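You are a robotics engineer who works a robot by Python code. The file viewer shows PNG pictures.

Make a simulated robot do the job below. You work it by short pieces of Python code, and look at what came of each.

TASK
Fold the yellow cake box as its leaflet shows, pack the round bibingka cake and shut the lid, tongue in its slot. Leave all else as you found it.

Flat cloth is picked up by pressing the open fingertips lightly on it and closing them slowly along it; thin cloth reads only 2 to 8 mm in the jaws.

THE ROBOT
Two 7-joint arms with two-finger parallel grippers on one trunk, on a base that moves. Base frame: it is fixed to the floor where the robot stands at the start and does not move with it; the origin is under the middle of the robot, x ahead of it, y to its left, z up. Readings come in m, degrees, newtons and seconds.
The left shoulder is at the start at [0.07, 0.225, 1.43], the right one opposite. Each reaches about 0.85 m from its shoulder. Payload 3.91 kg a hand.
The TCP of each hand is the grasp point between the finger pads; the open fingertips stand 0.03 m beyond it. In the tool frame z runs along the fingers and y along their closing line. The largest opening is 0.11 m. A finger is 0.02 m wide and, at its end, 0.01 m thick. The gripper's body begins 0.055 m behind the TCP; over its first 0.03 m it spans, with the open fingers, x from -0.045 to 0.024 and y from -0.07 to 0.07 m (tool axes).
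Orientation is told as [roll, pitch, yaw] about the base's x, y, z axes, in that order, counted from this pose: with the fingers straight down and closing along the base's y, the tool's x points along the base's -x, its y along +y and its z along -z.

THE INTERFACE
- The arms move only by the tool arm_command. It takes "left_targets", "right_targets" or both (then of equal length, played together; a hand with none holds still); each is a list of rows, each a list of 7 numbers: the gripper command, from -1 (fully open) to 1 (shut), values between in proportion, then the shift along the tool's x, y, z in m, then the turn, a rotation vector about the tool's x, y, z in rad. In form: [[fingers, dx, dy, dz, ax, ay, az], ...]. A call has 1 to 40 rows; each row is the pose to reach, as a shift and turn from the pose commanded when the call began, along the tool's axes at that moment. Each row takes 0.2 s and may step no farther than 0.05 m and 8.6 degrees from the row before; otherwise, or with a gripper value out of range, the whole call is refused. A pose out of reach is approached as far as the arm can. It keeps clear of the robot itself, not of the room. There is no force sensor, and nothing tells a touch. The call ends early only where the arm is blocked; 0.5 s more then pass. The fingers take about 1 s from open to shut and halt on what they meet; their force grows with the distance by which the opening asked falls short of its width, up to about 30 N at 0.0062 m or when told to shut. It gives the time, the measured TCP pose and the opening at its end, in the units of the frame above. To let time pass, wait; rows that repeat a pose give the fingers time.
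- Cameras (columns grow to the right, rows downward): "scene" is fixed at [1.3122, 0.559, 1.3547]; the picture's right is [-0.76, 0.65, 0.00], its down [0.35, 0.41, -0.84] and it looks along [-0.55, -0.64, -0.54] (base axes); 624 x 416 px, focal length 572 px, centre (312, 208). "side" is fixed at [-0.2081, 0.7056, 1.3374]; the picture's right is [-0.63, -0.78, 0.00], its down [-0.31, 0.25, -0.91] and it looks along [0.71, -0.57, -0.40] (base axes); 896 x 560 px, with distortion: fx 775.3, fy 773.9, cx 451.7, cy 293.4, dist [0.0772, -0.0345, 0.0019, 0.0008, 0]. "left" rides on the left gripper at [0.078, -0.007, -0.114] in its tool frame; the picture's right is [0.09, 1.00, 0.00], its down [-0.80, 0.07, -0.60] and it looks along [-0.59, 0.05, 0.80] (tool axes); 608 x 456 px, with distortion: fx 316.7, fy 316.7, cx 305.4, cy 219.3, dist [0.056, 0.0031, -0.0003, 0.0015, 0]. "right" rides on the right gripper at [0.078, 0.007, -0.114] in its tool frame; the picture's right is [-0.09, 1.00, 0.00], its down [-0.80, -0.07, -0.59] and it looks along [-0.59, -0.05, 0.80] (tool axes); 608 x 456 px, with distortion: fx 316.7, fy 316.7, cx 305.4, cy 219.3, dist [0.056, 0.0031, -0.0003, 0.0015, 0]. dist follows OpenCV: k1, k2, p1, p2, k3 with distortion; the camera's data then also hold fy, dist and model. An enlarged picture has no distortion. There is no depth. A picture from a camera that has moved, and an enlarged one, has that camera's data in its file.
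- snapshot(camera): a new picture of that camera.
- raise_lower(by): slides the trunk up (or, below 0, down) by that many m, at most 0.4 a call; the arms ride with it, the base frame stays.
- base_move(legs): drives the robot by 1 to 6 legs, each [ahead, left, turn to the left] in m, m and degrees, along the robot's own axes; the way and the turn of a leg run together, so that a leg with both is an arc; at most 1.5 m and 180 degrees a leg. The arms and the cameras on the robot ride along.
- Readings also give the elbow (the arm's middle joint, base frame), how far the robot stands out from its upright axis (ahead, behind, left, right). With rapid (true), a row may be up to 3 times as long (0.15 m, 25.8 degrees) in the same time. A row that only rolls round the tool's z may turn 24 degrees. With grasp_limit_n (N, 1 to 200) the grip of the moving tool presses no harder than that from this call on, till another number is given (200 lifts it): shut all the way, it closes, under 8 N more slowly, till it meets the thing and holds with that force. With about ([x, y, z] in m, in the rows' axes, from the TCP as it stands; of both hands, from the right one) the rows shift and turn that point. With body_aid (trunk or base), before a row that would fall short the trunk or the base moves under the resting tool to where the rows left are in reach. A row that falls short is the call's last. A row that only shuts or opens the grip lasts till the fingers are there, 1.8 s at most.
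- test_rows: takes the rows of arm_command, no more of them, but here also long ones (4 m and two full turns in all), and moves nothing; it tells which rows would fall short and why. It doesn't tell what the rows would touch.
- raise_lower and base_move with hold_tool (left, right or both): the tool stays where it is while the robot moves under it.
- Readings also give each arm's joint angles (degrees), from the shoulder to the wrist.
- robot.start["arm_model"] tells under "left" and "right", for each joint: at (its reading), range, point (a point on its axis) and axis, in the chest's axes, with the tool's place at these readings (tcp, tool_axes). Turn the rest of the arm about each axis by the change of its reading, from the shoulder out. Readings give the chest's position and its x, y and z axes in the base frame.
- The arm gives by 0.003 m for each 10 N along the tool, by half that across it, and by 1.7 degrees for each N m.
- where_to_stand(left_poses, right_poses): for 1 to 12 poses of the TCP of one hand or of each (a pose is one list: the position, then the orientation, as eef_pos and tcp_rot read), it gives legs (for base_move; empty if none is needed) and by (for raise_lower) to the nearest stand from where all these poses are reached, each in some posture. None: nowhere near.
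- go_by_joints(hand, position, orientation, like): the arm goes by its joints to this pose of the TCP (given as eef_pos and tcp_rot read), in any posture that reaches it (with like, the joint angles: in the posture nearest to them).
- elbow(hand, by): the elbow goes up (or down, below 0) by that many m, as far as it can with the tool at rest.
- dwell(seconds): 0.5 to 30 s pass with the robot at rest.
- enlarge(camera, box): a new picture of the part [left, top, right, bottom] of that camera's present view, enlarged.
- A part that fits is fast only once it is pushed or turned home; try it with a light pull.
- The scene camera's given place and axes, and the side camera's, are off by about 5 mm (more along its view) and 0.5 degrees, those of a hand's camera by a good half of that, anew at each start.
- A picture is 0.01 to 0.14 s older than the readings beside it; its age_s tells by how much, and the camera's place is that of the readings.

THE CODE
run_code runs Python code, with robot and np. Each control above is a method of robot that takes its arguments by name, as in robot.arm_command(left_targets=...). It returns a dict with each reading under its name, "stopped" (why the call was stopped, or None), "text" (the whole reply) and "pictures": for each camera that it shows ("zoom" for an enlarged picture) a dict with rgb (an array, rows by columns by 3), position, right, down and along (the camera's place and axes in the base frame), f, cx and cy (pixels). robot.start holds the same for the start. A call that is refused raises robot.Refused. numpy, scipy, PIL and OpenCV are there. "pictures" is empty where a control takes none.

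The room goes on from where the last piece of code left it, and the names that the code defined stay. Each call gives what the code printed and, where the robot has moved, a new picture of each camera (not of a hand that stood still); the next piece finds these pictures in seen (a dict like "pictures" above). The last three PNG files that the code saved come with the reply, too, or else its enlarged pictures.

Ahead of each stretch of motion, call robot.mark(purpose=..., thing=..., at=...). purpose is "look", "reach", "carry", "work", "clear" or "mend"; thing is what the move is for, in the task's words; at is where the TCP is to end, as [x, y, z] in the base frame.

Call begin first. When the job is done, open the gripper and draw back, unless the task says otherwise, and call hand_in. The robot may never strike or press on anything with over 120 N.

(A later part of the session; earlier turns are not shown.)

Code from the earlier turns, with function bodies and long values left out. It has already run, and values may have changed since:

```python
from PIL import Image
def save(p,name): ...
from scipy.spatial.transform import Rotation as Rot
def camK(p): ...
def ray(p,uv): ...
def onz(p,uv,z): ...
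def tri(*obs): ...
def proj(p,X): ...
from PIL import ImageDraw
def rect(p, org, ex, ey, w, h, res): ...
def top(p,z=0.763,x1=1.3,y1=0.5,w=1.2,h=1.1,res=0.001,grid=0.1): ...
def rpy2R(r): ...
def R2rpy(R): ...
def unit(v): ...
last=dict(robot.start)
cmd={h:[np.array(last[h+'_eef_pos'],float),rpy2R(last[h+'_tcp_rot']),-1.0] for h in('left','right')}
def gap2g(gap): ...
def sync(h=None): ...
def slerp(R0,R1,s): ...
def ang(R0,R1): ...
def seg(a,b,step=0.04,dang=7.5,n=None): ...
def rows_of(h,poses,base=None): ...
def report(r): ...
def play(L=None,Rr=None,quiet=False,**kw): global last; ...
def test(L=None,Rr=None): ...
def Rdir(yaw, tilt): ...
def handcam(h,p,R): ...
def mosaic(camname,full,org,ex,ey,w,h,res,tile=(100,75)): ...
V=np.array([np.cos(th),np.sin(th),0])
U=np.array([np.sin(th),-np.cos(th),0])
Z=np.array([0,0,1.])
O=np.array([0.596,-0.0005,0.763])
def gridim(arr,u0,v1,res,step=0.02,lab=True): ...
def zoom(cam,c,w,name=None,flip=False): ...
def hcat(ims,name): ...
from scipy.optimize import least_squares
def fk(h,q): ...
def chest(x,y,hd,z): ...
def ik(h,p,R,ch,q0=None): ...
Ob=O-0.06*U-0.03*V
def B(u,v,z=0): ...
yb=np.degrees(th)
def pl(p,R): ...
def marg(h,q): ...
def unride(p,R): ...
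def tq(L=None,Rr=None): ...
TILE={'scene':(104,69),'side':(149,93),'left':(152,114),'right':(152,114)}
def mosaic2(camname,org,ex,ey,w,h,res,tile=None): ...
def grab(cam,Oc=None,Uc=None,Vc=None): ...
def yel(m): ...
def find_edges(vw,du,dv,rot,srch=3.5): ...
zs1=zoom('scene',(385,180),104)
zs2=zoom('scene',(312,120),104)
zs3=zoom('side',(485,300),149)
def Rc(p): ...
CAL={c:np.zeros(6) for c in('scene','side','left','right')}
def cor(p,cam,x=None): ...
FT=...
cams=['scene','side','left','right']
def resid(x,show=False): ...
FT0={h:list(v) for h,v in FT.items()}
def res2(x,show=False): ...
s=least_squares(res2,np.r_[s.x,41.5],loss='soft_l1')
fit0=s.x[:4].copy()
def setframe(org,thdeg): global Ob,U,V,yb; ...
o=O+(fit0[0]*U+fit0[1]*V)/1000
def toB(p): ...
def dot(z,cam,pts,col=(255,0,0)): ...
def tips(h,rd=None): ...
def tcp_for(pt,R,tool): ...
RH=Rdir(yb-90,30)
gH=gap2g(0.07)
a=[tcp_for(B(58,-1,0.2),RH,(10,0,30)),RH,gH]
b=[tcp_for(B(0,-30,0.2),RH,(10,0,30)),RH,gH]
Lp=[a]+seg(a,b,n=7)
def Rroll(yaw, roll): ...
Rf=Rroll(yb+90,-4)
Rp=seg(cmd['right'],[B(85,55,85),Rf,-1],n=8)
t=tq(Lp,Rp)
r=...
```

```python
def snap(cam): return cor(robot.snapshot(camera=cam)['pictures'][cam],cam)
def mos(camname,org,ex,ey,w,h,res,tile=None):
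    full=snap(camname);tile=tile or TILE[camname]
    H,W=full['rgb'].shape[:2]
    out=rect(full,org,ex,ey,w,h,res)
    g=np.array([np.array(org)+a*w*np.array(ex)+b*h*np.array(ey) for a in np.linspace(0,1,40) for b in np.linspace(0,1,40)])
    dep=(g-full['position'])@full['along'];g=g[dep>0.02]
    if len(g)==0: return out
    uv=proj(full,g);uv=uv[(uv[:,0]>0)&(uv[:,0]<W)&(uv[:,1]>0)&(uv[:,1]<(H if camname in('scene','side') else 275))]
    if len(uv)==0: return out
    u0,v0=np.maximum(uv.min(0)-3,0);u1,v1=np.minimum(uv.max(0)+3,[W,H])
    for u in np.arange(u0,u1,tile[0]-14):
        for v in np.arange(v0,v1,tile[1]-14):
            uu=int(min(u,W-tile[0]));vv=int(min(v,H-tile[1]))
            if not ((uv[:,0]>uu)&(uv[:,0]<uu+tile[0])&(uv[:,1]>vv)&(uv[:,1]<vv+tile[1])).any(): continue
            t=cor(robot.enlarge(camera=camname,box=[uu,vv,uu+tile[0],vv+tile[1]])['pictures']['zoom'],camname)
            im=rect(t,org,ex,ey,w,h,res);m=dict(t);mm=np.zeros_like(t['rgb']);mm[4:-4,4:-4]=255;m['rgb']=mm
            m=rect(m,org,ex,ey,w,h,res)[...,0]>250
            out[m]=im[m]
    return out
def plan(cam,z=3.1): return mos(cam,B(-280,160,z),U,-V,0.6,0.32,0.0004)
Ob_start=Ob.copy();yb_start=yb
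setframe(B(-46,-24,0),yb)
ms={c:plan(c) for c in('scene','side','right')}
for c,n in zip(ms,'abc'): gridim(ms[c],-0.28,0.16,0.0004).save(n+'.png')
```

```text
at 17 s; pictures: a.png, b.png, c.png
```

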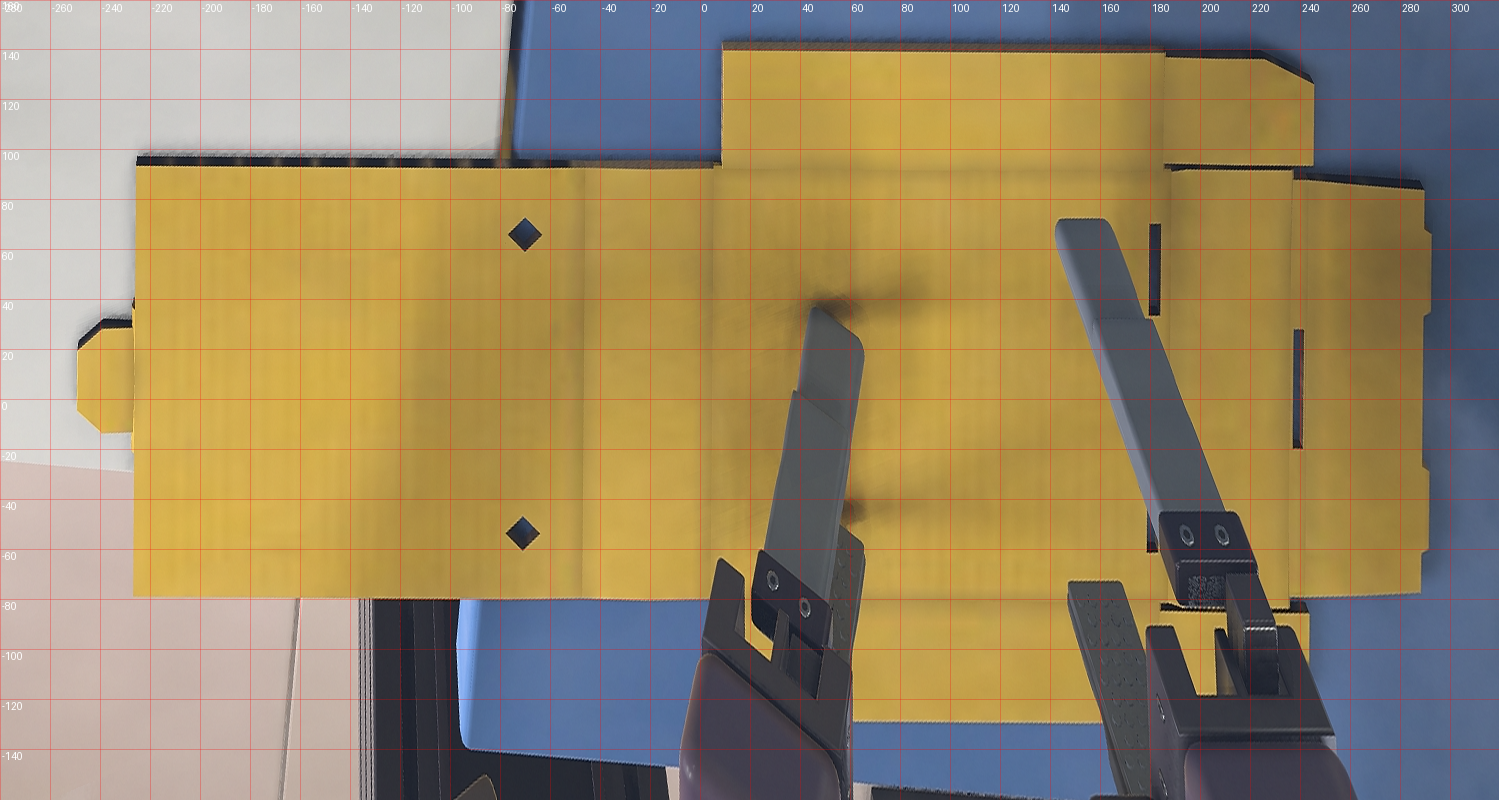

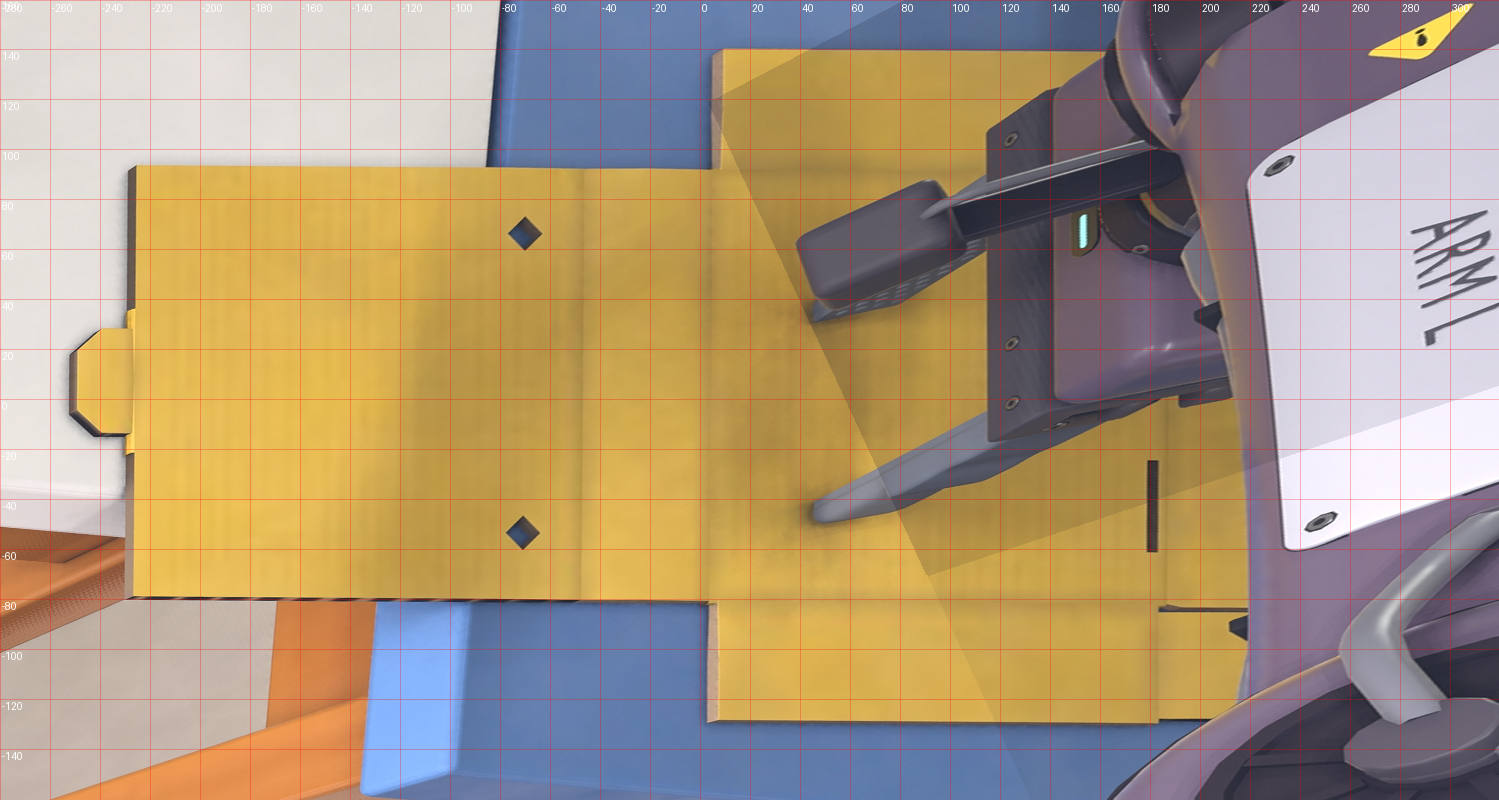

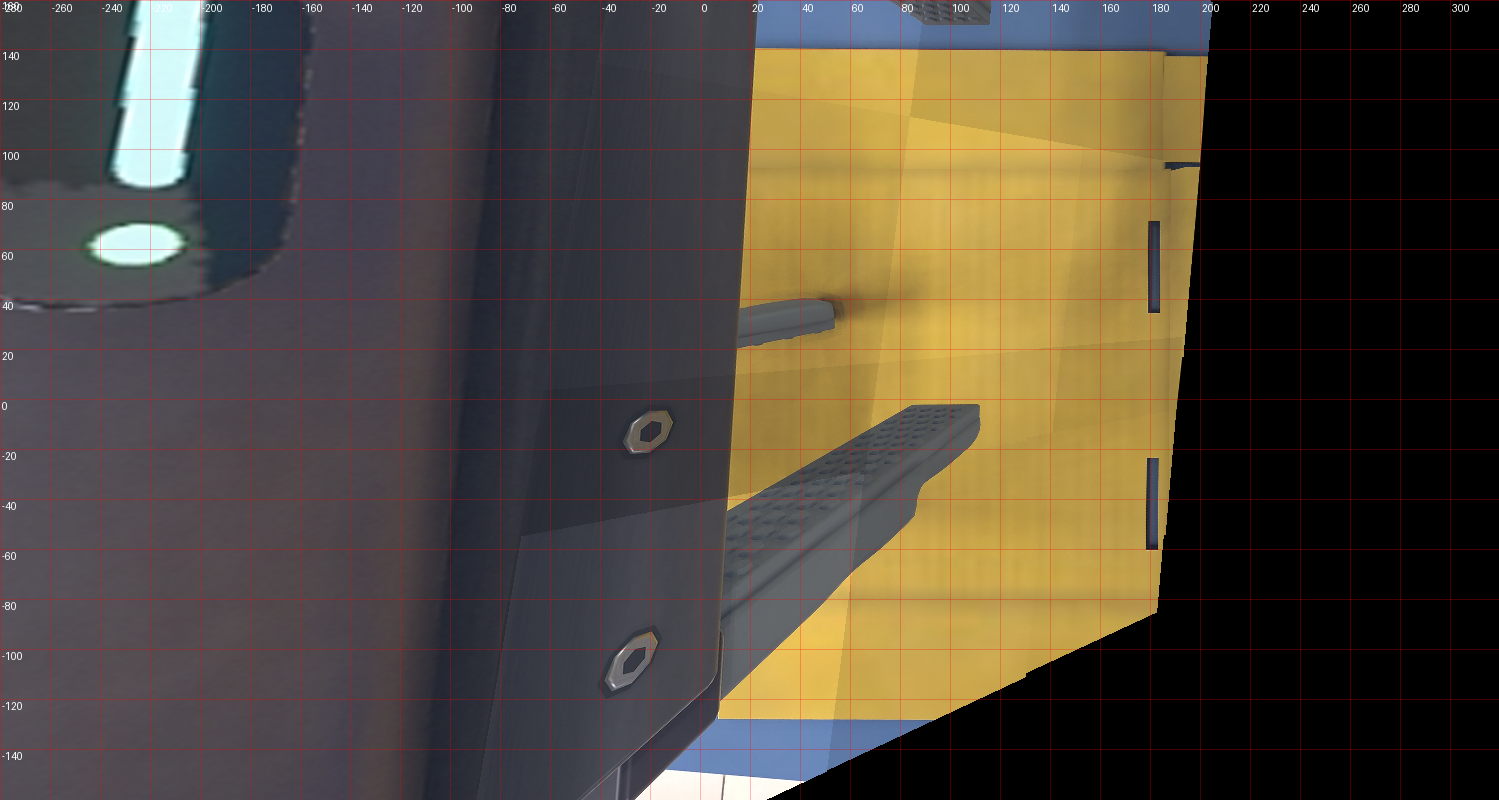

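```python
def fitframe(cams=('scene',),du=0,dv=0,rot=0,srch=3.5,keep=None,apply=True):
    E=[]
    for c in cams:
        vw=dict(m=plan(c),O=B(0,0,3.1),U=U,V=V)
        E+=[e for e in find_edges(vw,du,dv,rot,srch) if keep is None or keep(e[0])]
    P=np.array([toB(e[2])[:2] for e in E]);uv=np.array([e[0] for e in E]);n=np.array([e[1] for e in E])
    def f(x):
        c,s=np.cos(np.radians(x[2])),np.sin(np.radians(x[2]));d=P-x[:2]
        return ((np.stack([c*d[:,0]+s*d[:,1],-s*d[:,0]+c*d[:,1]],1)-uv)*n).sum(1)
    s=least_squares(f,[du,dv,rot],loss='soft_l1',f_scale=0.4);print('frame shift',s.x.round(2),'n',len(E),'rms',f(s.x).std().round(2))
    if apply: setframe(B(s.x[0],s.x[1],0),yb+s.x[2])
    return s.x
holdp=cmd['left'][0].copy()
fitframe(('scene','side'),8.1,5,-0.35)
print(Ob,yb,toB(cmd['left'][0]+RH@np.array([0.01,0,0.03])))
Rf=Rroll(yb+90,-4)
sync('right')
a=[tcp_for(B(112,140,12),Rf,(0,-55,30)),Rf,-1];b=[tcp_for(B(112,140,0.3),Rf,(0,-55,30)),Rf,-1]
Rp=seg(cmd['right'],a,step=0.02)+seg(a,b,step=0.004)
Lp=seg(cmd['left'],[holdp-0.0027*Z,RH,gH],n=3)
t=tq(Lp+[Lp[-1]]*(len(Rp)-3),Rp);print(t)
def pad(h,y,rd=None):
    rd=rd or last;return toB(np.array(rd[h+'_eef_pos'])+rpy2R(rd[h+'_tcp_rot'])@np.array([0,y*rd[h+'_finger_gap']/2,0.03]))
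if 'every row' in t:
    robot.mark(purpose='reach',thing='far side wall of the cake box',at=[float(v) for v in b[0]])
    r=play(Lp,Rp);print(pad('right',-1))
    z=zoom('scene',(365,225),104,'a.png');z=zoom('right',(200,180),150,'b.png')
```

```text
frame shift [ 8.43  6.19 -0.4 ] n 93 rms 0.3
[0.5607 0.0249 0.76  ] 25.769158096560165 [ 37.7 -11.9   0.2]
every row is in reach
t 18.5 stopped None
left [ 0.5647 -0.0082  0.7931] [0.2, -30.3, -63.7] gap 0.07 err mm [1.2 0.3 4.6] deg 0.4 [17.2, -1.8, -19.6, 65.1, -58.3, -52.2, -9.9]
right [ 0.6886 -0.037   0.7953] [4.2, -0.4, 115.4] gap 0.1095 err mm [0.7 1.  1.2] deg 0.6 [30.6, -5.0, -8.9, 49.9, -10.8, -84.8, -72.5]
[111.5 140.7   1.4]
at 18 s; pictures: scene, right, side, a.png, b.png
```

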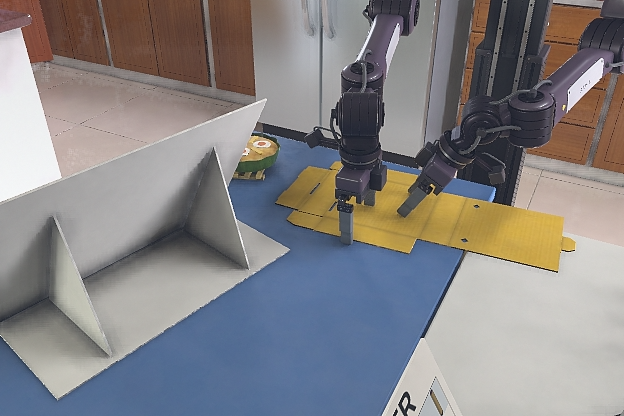

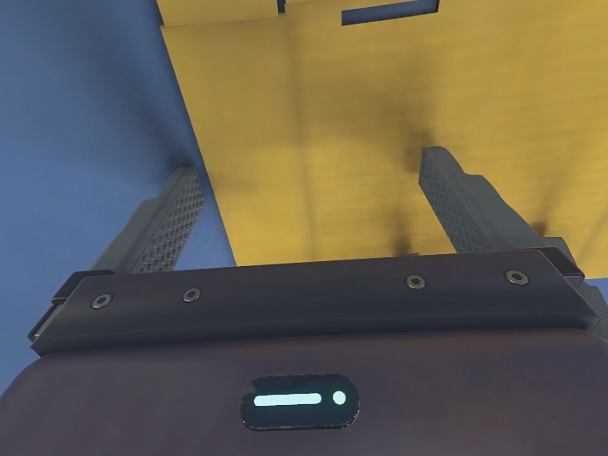

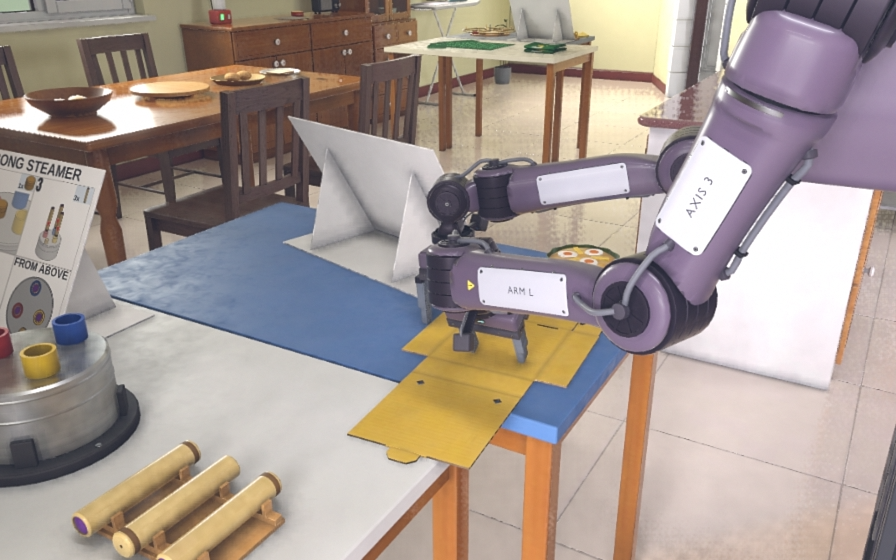

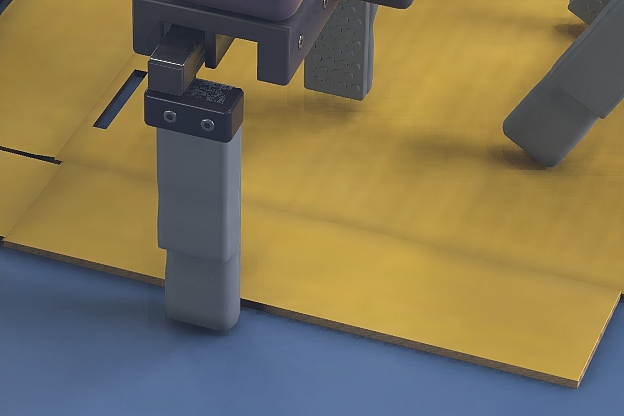

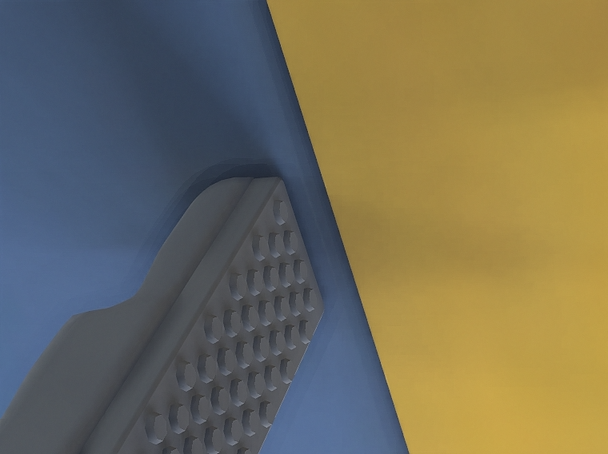

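```python
p,R,_=cmd['right'];g30=gap2g(0.030)
robot.mark(purpose='work',thing='far side wall of the cake box',at=[float(v) for v in p+0.012*Z])
r=play(Rr=[[p+0.0007*Z,R,-1],[p+0.0007*Z,R,g30]],grasp_limit_n=4);print(pad('right',-1))
if r['right_finger_gap']>0.085:
    r=play(Rr=[[p+dz*Z,R,g30] for dz in(0.003,0.006,0.009,0.012)]);print(pad('right',-1))
z=zoom('scene',(365,225),104,'a.png');z=zoom('right',(230,170),200,'b.png')
```

```text
t 23.7 stopped None
left [ 0.5638 -0.008   0.7939] [0.0, -30.3, -63.9] gap 0.07 err mm [0.3 0.5 5.4] deg 0.3 [17.2, -1.8, -19.6, 65.0, -58.8, -52.3, -9.9]
right [ 0.6894 -0.0353  0.7965] [3.9, -0.2, 115.5] gap 0.0907 err mm [1.5 2.7 1.7] deg 0.4 [30.7, -4.9, -9.0, 49.9, -10.8, -84.5, -72.4]
[110.3 132.9   3.5]
t 25.8 stopped None
left [ 0.5638 -0.008   0.7939] [0.0, -30.3, -63.9] gap 0.07 err mm [0.3 0.5 5.4] deg 0.3 [17.3, -1.8, -19.6, 64.9, -58.7, -52.2, -9.9]
right [ 0.6874 -0.0368  0.8058] [4.2, -0.3, 115.4] gap 0.0686 err mm [-0.5  1.2 -0.3] deg 0.5 [30.2, -5.1, -8.5, 52.3, -11.3, -86.8, -72.3]
[110.7 119.3  13.4]
at 26 s; pictures: scene, right, side, a.png, b.png
```

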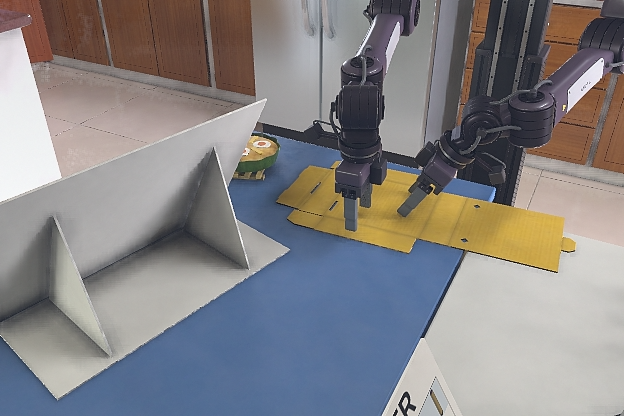

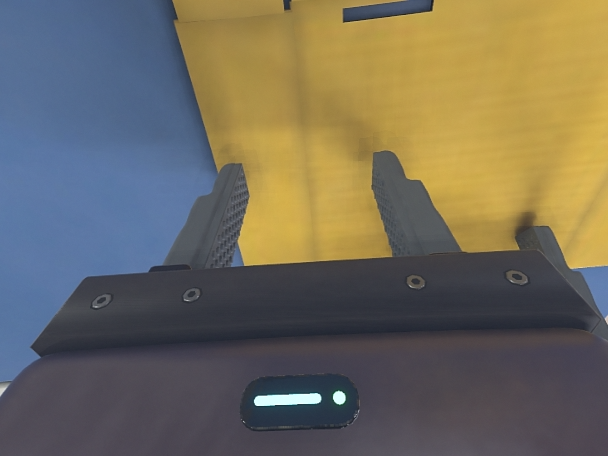

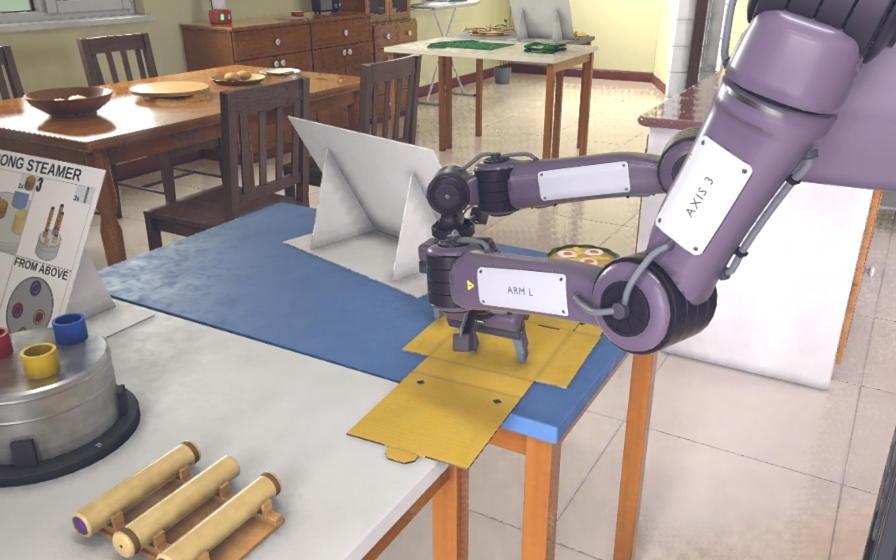

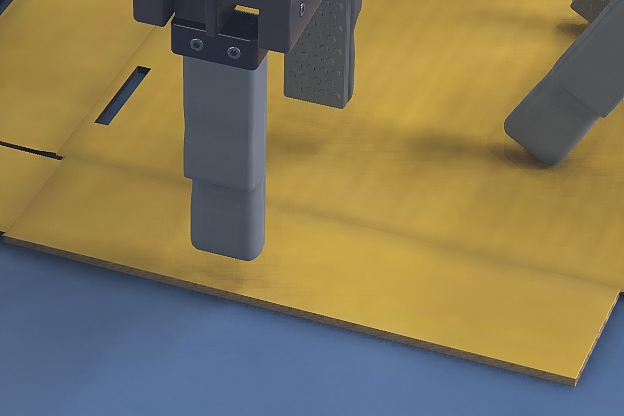

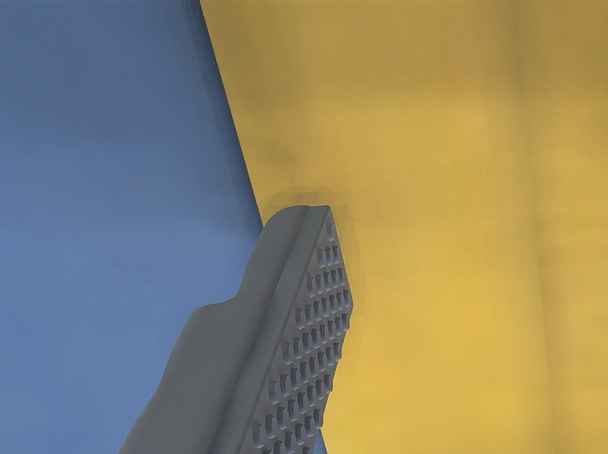

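```python
print(r['text'])
ms={c:plan(c) for c in('scene','right')}
gridim(ms['scene'],-0.28,0.16,0.0004).save('a.png');gridim(ms['right'],-0.28,0.16,0.0004).save('b.png')
```

```text
t: 25.8
left_eef_pos: [0.5638, -0.008, 0.7939]
left_tcp_rot: [0.0, -30.3, -63.9]
left_finger_gap: 0.07
left_joint angles: [17.3, -1.8, -19.6, 64.9, -58.7, -52.2, -9.9]
left_elbow: [0.1981, 0.1227, 1.0319]
right_eef_pos: [0.6874, -0.0368, 0.8058]
right_tcp_rot: [4.2, -0.3, 115.4]
right_finger_gap: 0.0686
right_joint angles: [30.2, -5.1, -8.5, 52.3, -11.3, -86.8, -72.3]
right_elbow: [0.4066, -0.2295, 1.062]
right joints allow a turn about the tool's z of: [110.0, -230.0]
trunk travel left (down, up): [-0.805, 0.135]
robot x, y, heading: [0.112, -0.1385, 22.0]
stands out: [0.636, 0.265, 0.282, 0.285]
chest position: [0.1164, -0.1376, 1.3102]
chest axes: [[0.9274, 0.374, -0.0028], [-0.374, 0.9274, 0.0002], [0.0027, 0.0009, 1.0]]
at 28 s; pictures: a.png, b.png
```

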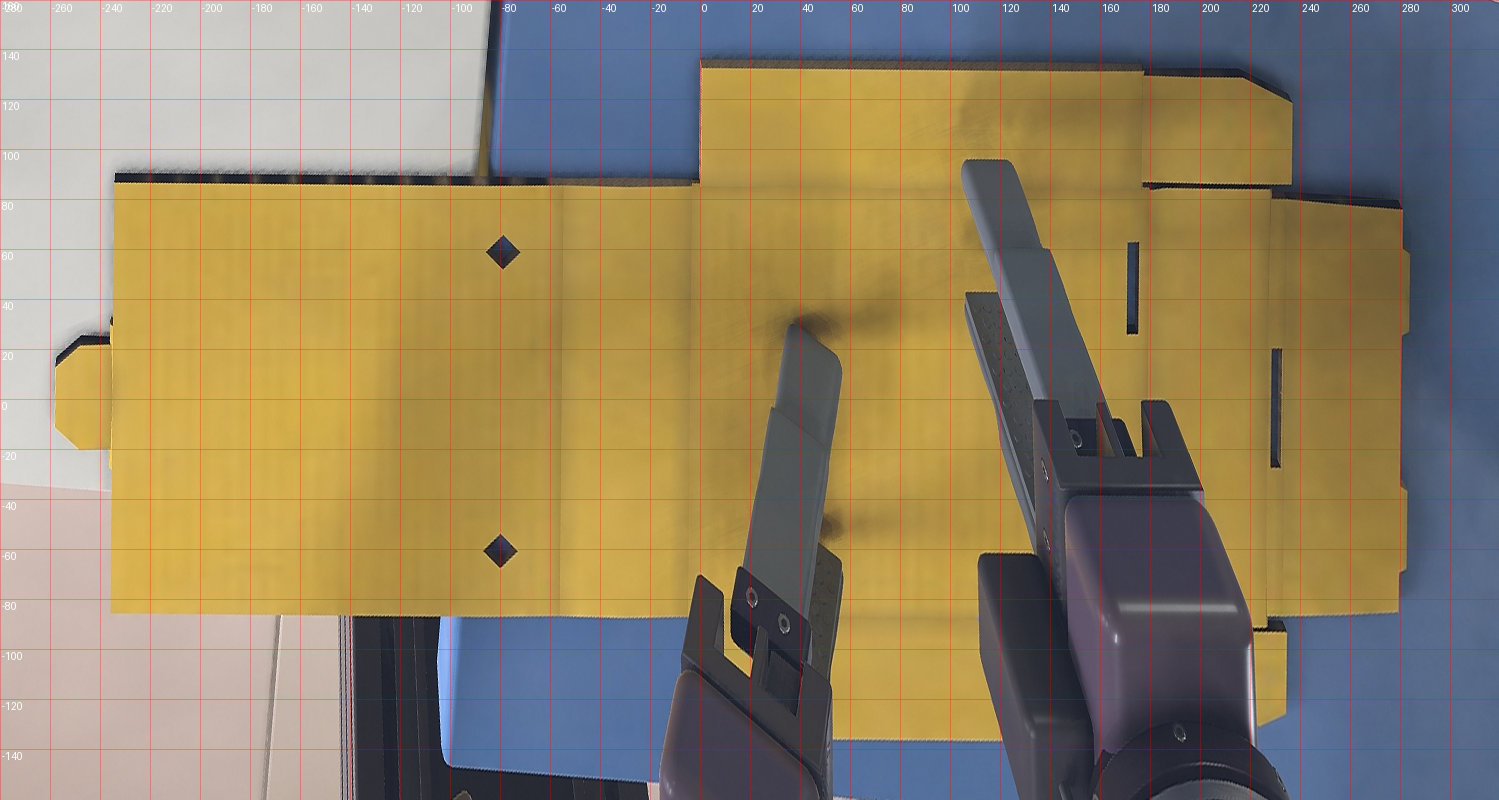

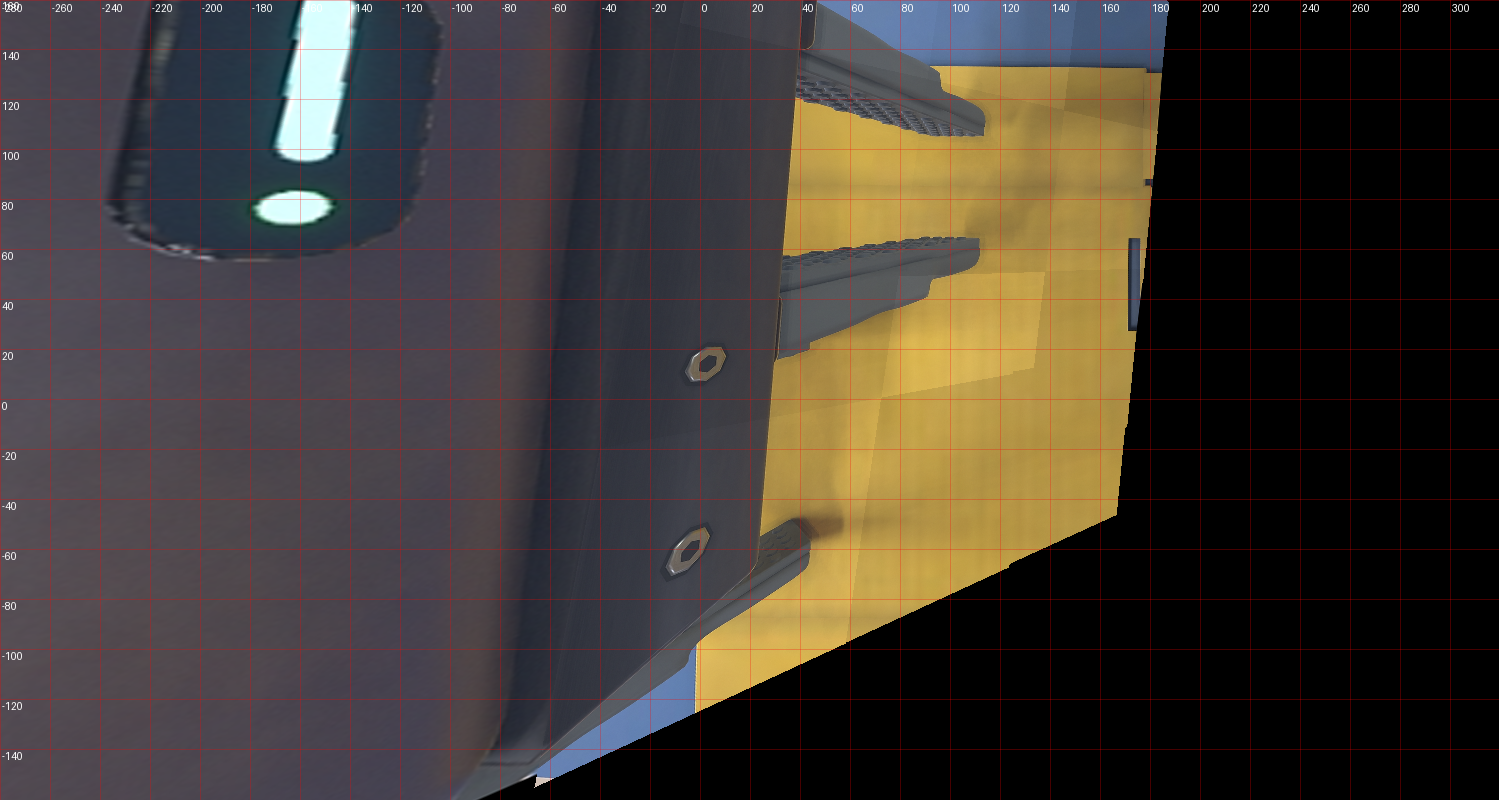

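```python
fitframe(('scene',),-1,-0.8,-0.45)
Rf=Rroll(yb+90,-2.6)
a0=[cmd['right'][0],cmd['right'][1],-1]
a=[tcp_for(B(105,138,7),Rf,(0,-55,30)),Rf,-1];b=[tcp_for(B(105,137.5,-0.8),Rf,(0,-55,30)),Rf,-1]
robot.mark(purpose='mend',thing='far side wall of the cake box',at=[float(v) for v in b[0]])
r=play(Rr=[a0],grasp_limit_n=6,quiet=True)
Rp=seg(a0,a,n=1)+seg(a,b,n=3)
Lp=seg(cmd['left'],[holdp-0.005*Z,RH,gH],n=3)
r=play(Lp,Rp);print(pad('right',-1))
z1=zoom('scene',(365,225),104)
r=play(Rr=[[b[0],Rf,gap2g(0.06)]]);print(pad('right',-1))
z2=zoom('scene',(365,225),104);z3=zoom('right',(200,180),110)
hcat([z1['rgb'],z2['rgb'],z3['rgb']],'a.png')
```

```text
frame shift [-0.24 -1.01 -0.51] n 43 rms 0.23
t 30.7 stopped None
left [ 0.5638 -0.0079  0.7938] [0.1, -30.5, -64.0] gap 0.07 err mm [0.3 0.6 7.6] deg 0.5 [17.3, -1.7, -19.5, 64.7, -58.6, -51.9, -10.1]
right [ 0.6791 -0.033   0.793 ] [2.8, -0.2, 115.5] gap 0.1093 err mm [-1.3  1.5  1.3] deg 0.4 [28.5, -4.9, -10.2, 52.7, -11.1, -84.0, -71.2]
[102.8 136.5   0.4]
t 35.9 stopped None
left [ 0.5633 -0.008   0.7938] [0.0, -30.4, -64.1] gap 0.07 err mm [-0.2  0.5  7.6] deg 0.5 [17.2, -1.7, -19.5, 65.0, -58.9, -52.1, -10.0]
right [ 0.6807 -0.031   0.7919] [2.2, -0.1, 115.0] gap 0.0971 err mm [0.3 3.5 0.2] deg 0.5 [28.6, -4.8, -10.5, 52.6, -10.8, -83.5, -70.9]
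[102.2 133.1   0.1]
at 36 s; pictures: scene, right, side, a.png
```

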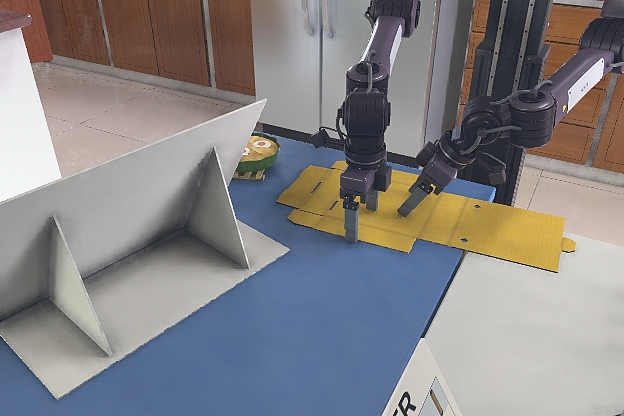

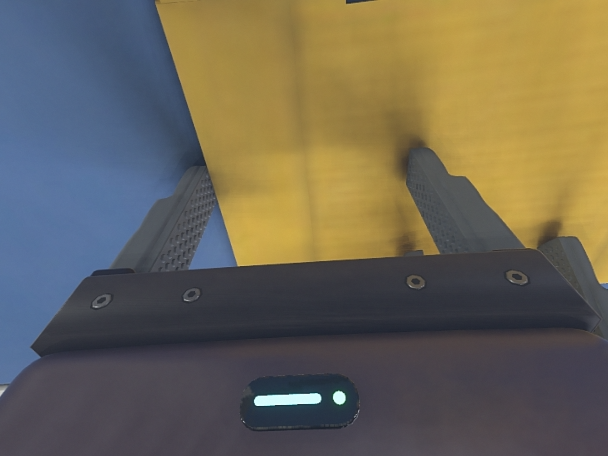

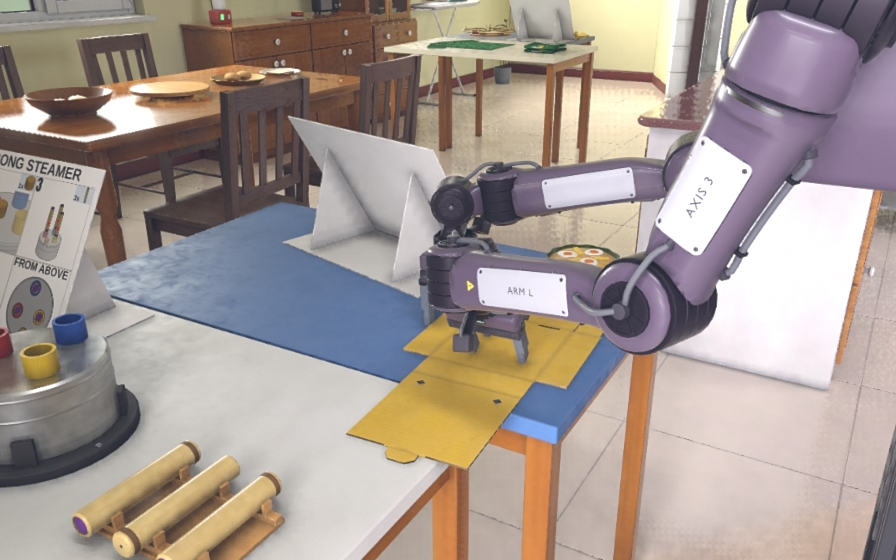

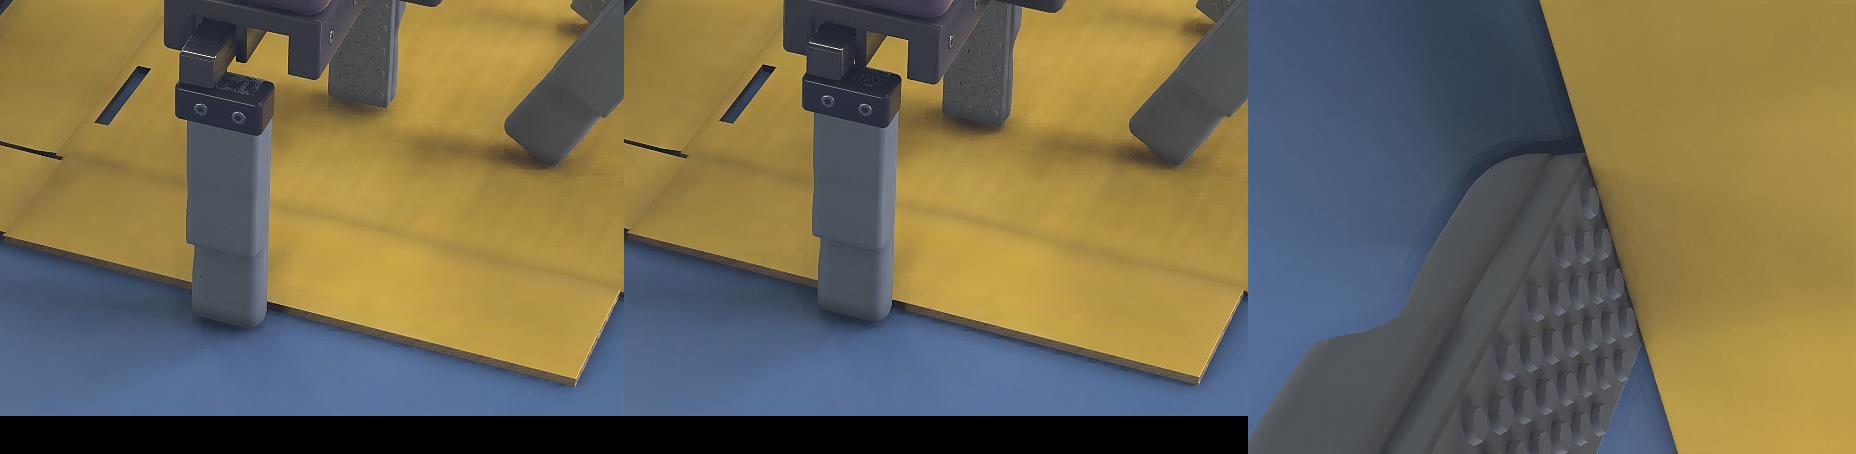

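```python
p,R,g=cmd['right'];pw0=p.copy()
def arcd(t,L=49): return (-L*(1-np.cos(np.radians(t)))*V+L*np.sin(np.radians(t))*Z)/1000
robot.mark(purpose='work',thing='far side wall of the cake box',at=[float(v) for v in p+arcd(20)])
r=play(Rr=[[p+arcd(t),R,g] for t in(2,5,9,14,20)]);print(pad('right',-1))
z2=zoom('scene',(365,215),104);z3=zoom('right',(230,170),200)
hcat([z2['rgb'],z3['rgb']],'a.png')
```

```text
t 38.4 stopped None
left [ 0.5616 -0.0074  0.7936] [0.0, -30.3, -64.2] gap 0.07 err mm [-1.9  1.1  7.4] deg 0.5 [17.4, -1.8, -19.5, 64.6, -58.9, -52.1, -10.1]
right [ 0.6776 -0.0353  0.8083] [2.8, -0.3, 114.8] gap 0.0822 err mm [-0.1  0.4 -0.1] deg 0.6 [27.1, -5.0, -9.5, 57.1, -11.7, -87.2, -70.6]
[104.7 120.6  16.3]
at 39 s; pictures: scene, right, side, a.png
```

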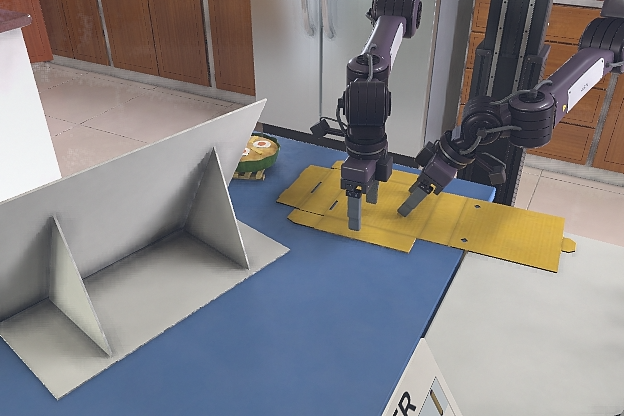

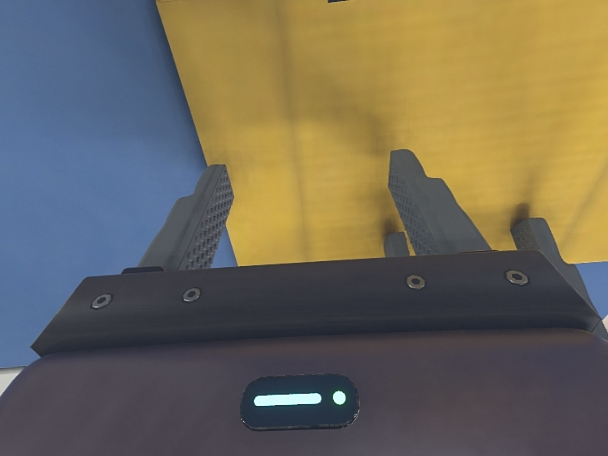

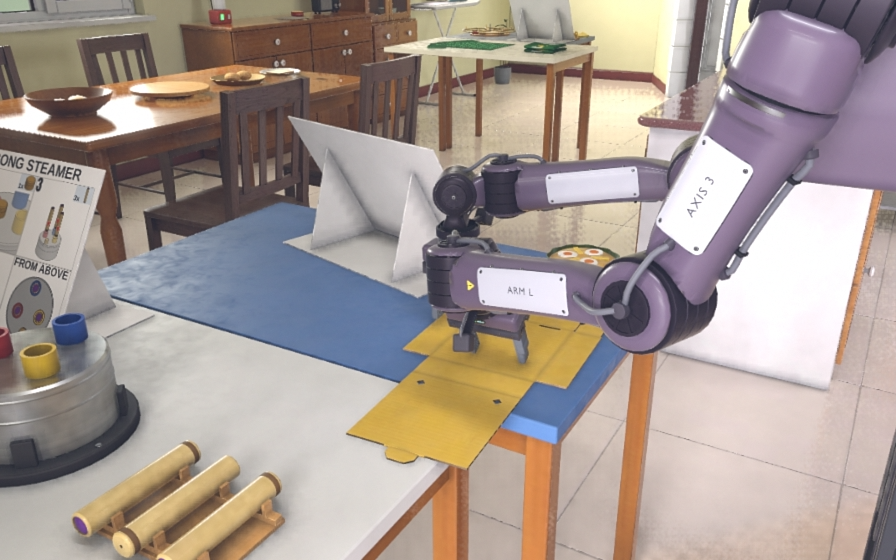

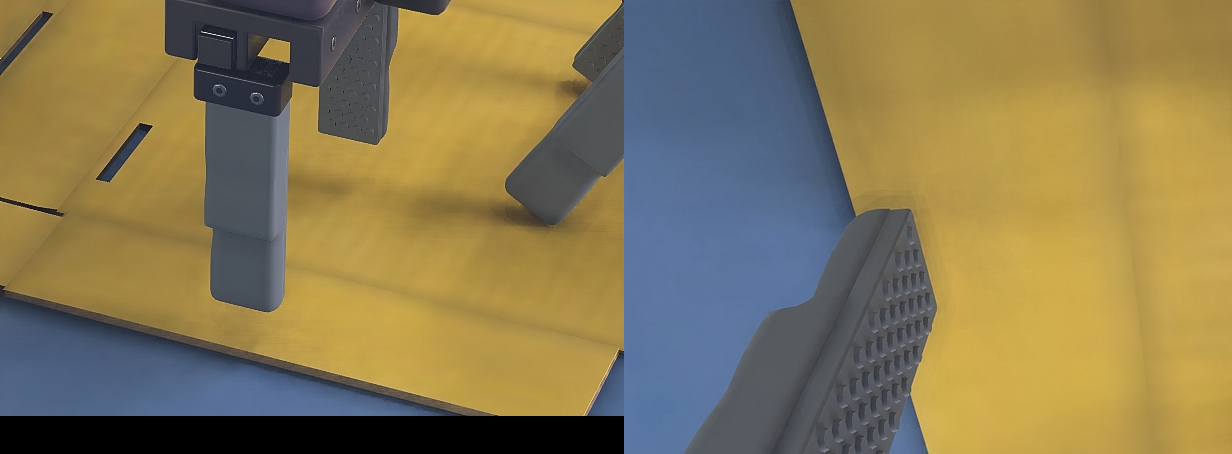

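```python
s_=robot.snapshot(camera='scene');print(s_['text'][:400])
ms={c:plan(c) for c in('scene','right')}
gridim(ms['scene'],-0.28,0.16,0.0004).save('a.png');gridim(ms['right'],-0.28,0.16,0.0004).save('b.png')
z=zoom('side',(420,340),149,'c.png')
```

```text
taken
at 39 s; pictures: a.png, b.png, c.png
```

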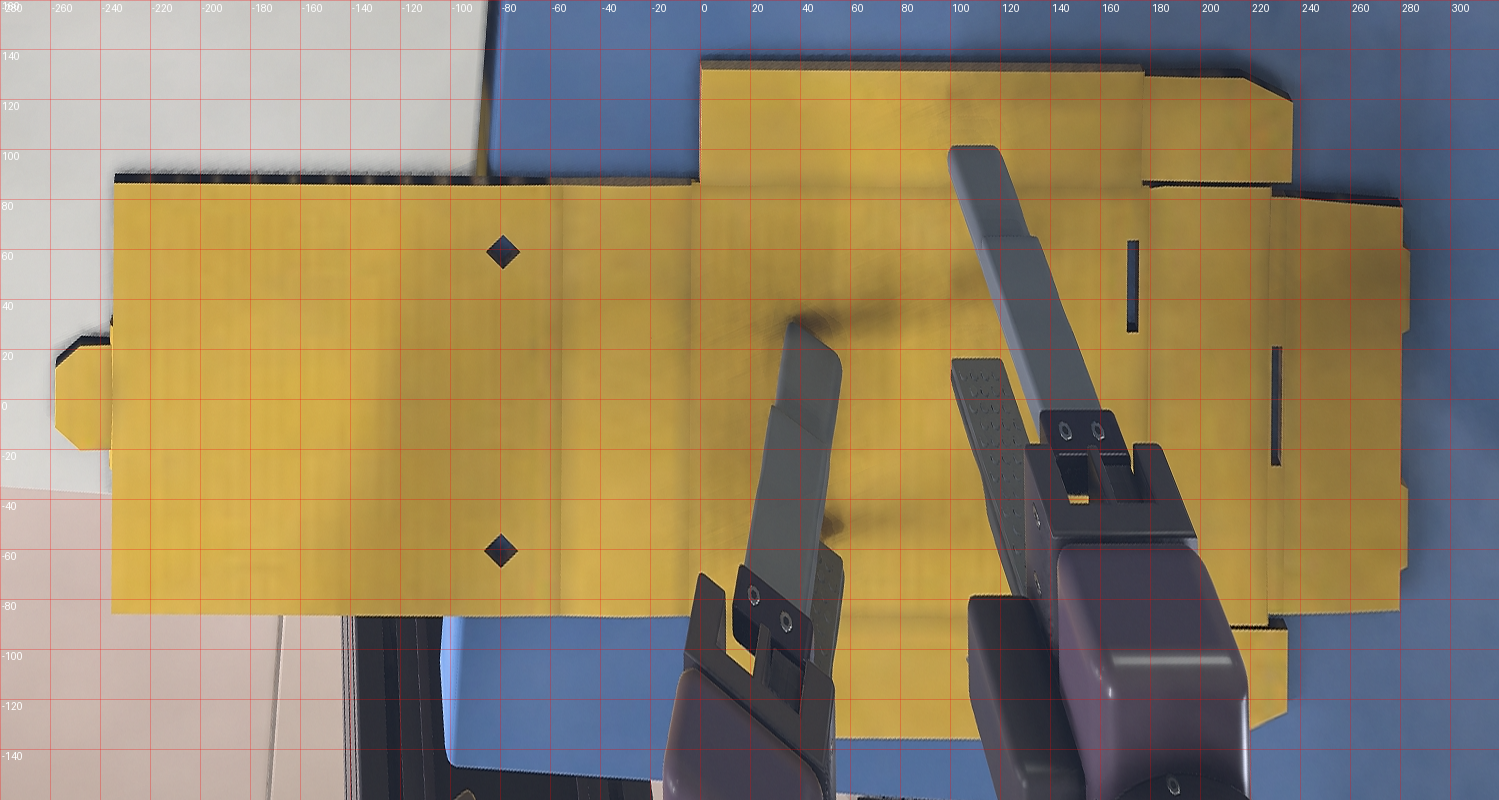

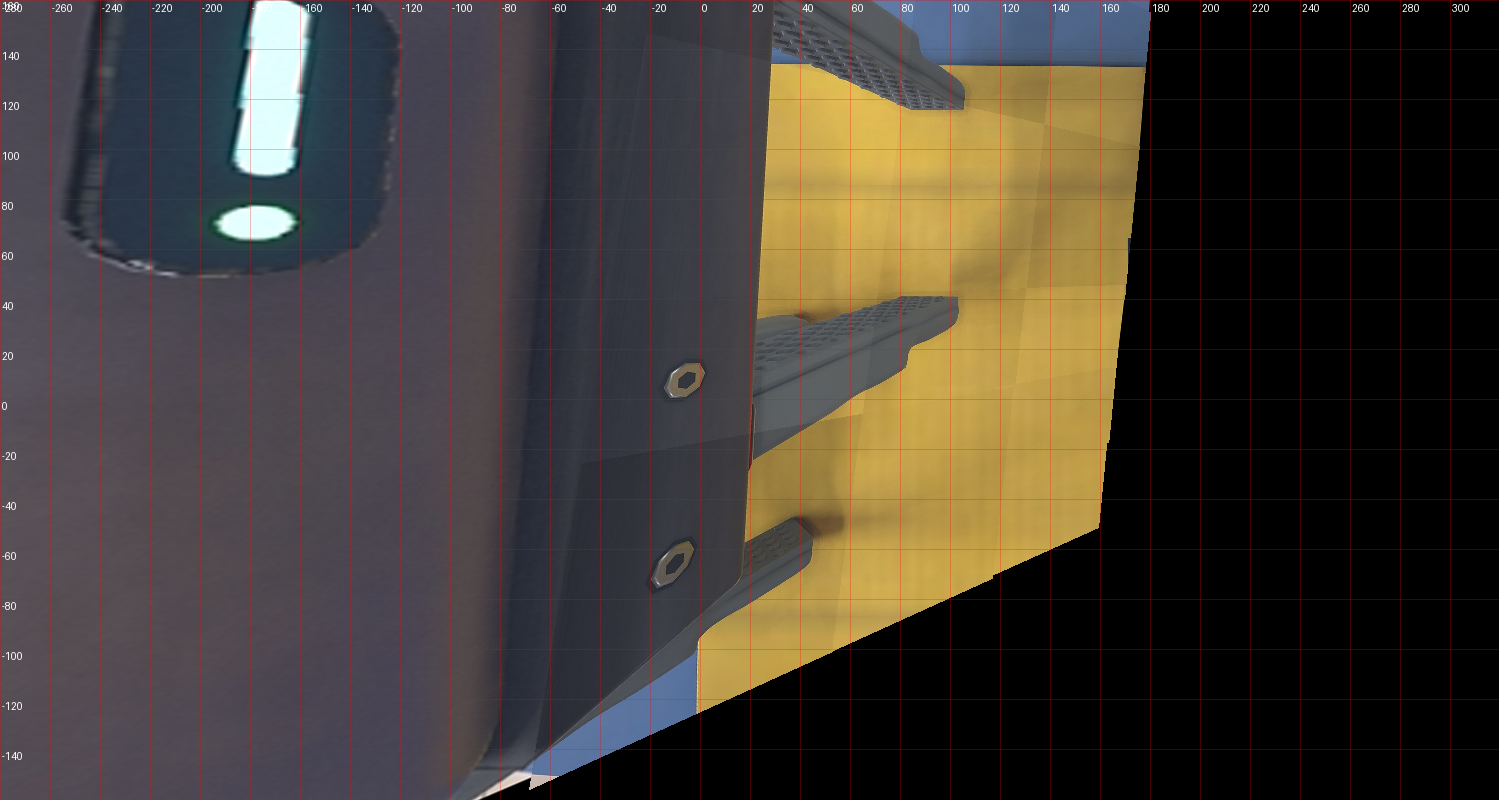

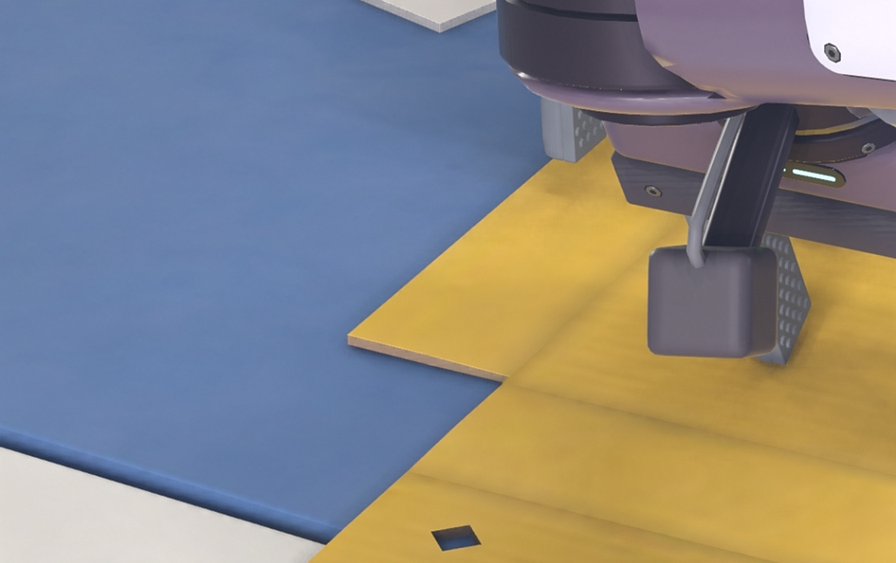

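```python
fitframe(('scene',),-0.5,-0.3,-0.2,keep=lambda e:e[1]<88)
Rf=Rroll(yb+90,-10)
a0=[cmd['right'][0]+0.003*V,cmd['right'][1],-1]
a=[tcp_for(B(105,138,8),Rf,(0,-55,30)),Rf,-1];b=[tcp_for(B(105,136.5,0.5),Rf,(0,-55,30)),Rf,-1]
Rp=[a0,a0]+seg(a0,a,n=2)+seg(a,b,n=2)
Lp=seg(cmd['left'],[holdp-0.0062*Z,RH,gH],n=6)
print(tq(Lp,Rp))
robot.mark(purpose='mend',thing='far side wall of the cake box',at=[float(v) for v in b[0]])
r=play(Lp,Rp,grasp_limit_n=8);print(pad('right',-1))
r=play(Rr=[[b[0],Rf,gap2g(0.04)]]);print(pad('right',-1))
z1=zoom('scene',(365,220),104)
p,R,g=cmd['right'];pw0=p.copy()
robot.mark(purpose='work',thing='far side wall of the cake box',at=[float(v) for v in p+arcd(12)])
r=play(Rr=[[p+arcd(t),R,g] for t in(3,7,12)]);print(pad('right',-1))
z2=zoom('scene',(365,220),104);z3=zoom('side',(420,330),149)
hcat([z1['rgb'],z2['rgb'],z3['rgb']],'a.png')
```

```text
frame shift [-0.09 -0.73 -0.37] n 40 rms 0.24
every row is in reach
t 41.0 stopped None
left [ 0.5617 -0.0073  0.7935] [0.0, -30.3, -64.2] gap 0.07 err mm [-1.8  1.2  8.5] deg 0.5 [17.5, -1.8, -19.5, 64.5, -58.8, -52.0, -10.1]
right [ 0.6811 -0.0328  0.8009] [10.1, -0.4, 114.8] gap 0.1091 err mm [-1.5  1.2  1.3] deg 0.4 [35.6, -6.6, -6.9, 42.5, -11.3, -88.5, -72.0]
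[103.1 135.1   1.8]
t 46.2 stopped None
left [ 0.5617 -0.0073  0.7935] [0.0, -30.3, -64.2] gap 0.07 err mm [-1.8  1.2  8.5] deg 0.5 [17.5, -1.8, -19.5, 64.5, -58.9, -52.0, -10.1]
right [ 0.68   -0.0336  0.8009] [10.3, -0.1, 115.0] gap 0.0411 err mm [-2.6  0.4  1.3] deg 0.3 [35.7, -6.5, -7.2, 42.3, -11.4, -88.5, -71.7]
[103.5 100.2   7.7]
t 47.8 stopped None
left [ 0.5617 -0.0073  0.7935] [0.0, -30.3, -64.2] gap 0.07 err mm [-1.8  1.2  8.5] deg 0.5 [17.5, -1.8, -19.5, 64.5, -58.9, -52.0, -10.1]
right [ 0.6813 -0.0339  0.8106] [10.3, 0.0, 115.0] gap 0.0421 err mm [-0.3  0.5  0.8] deg 0.3 [34.9, -6.6, -7.0, 45.1, -11.8, -90.6, -71.4]
[104.4 101.8  17.3]
at 48 s; pictures: scene, right, side
```

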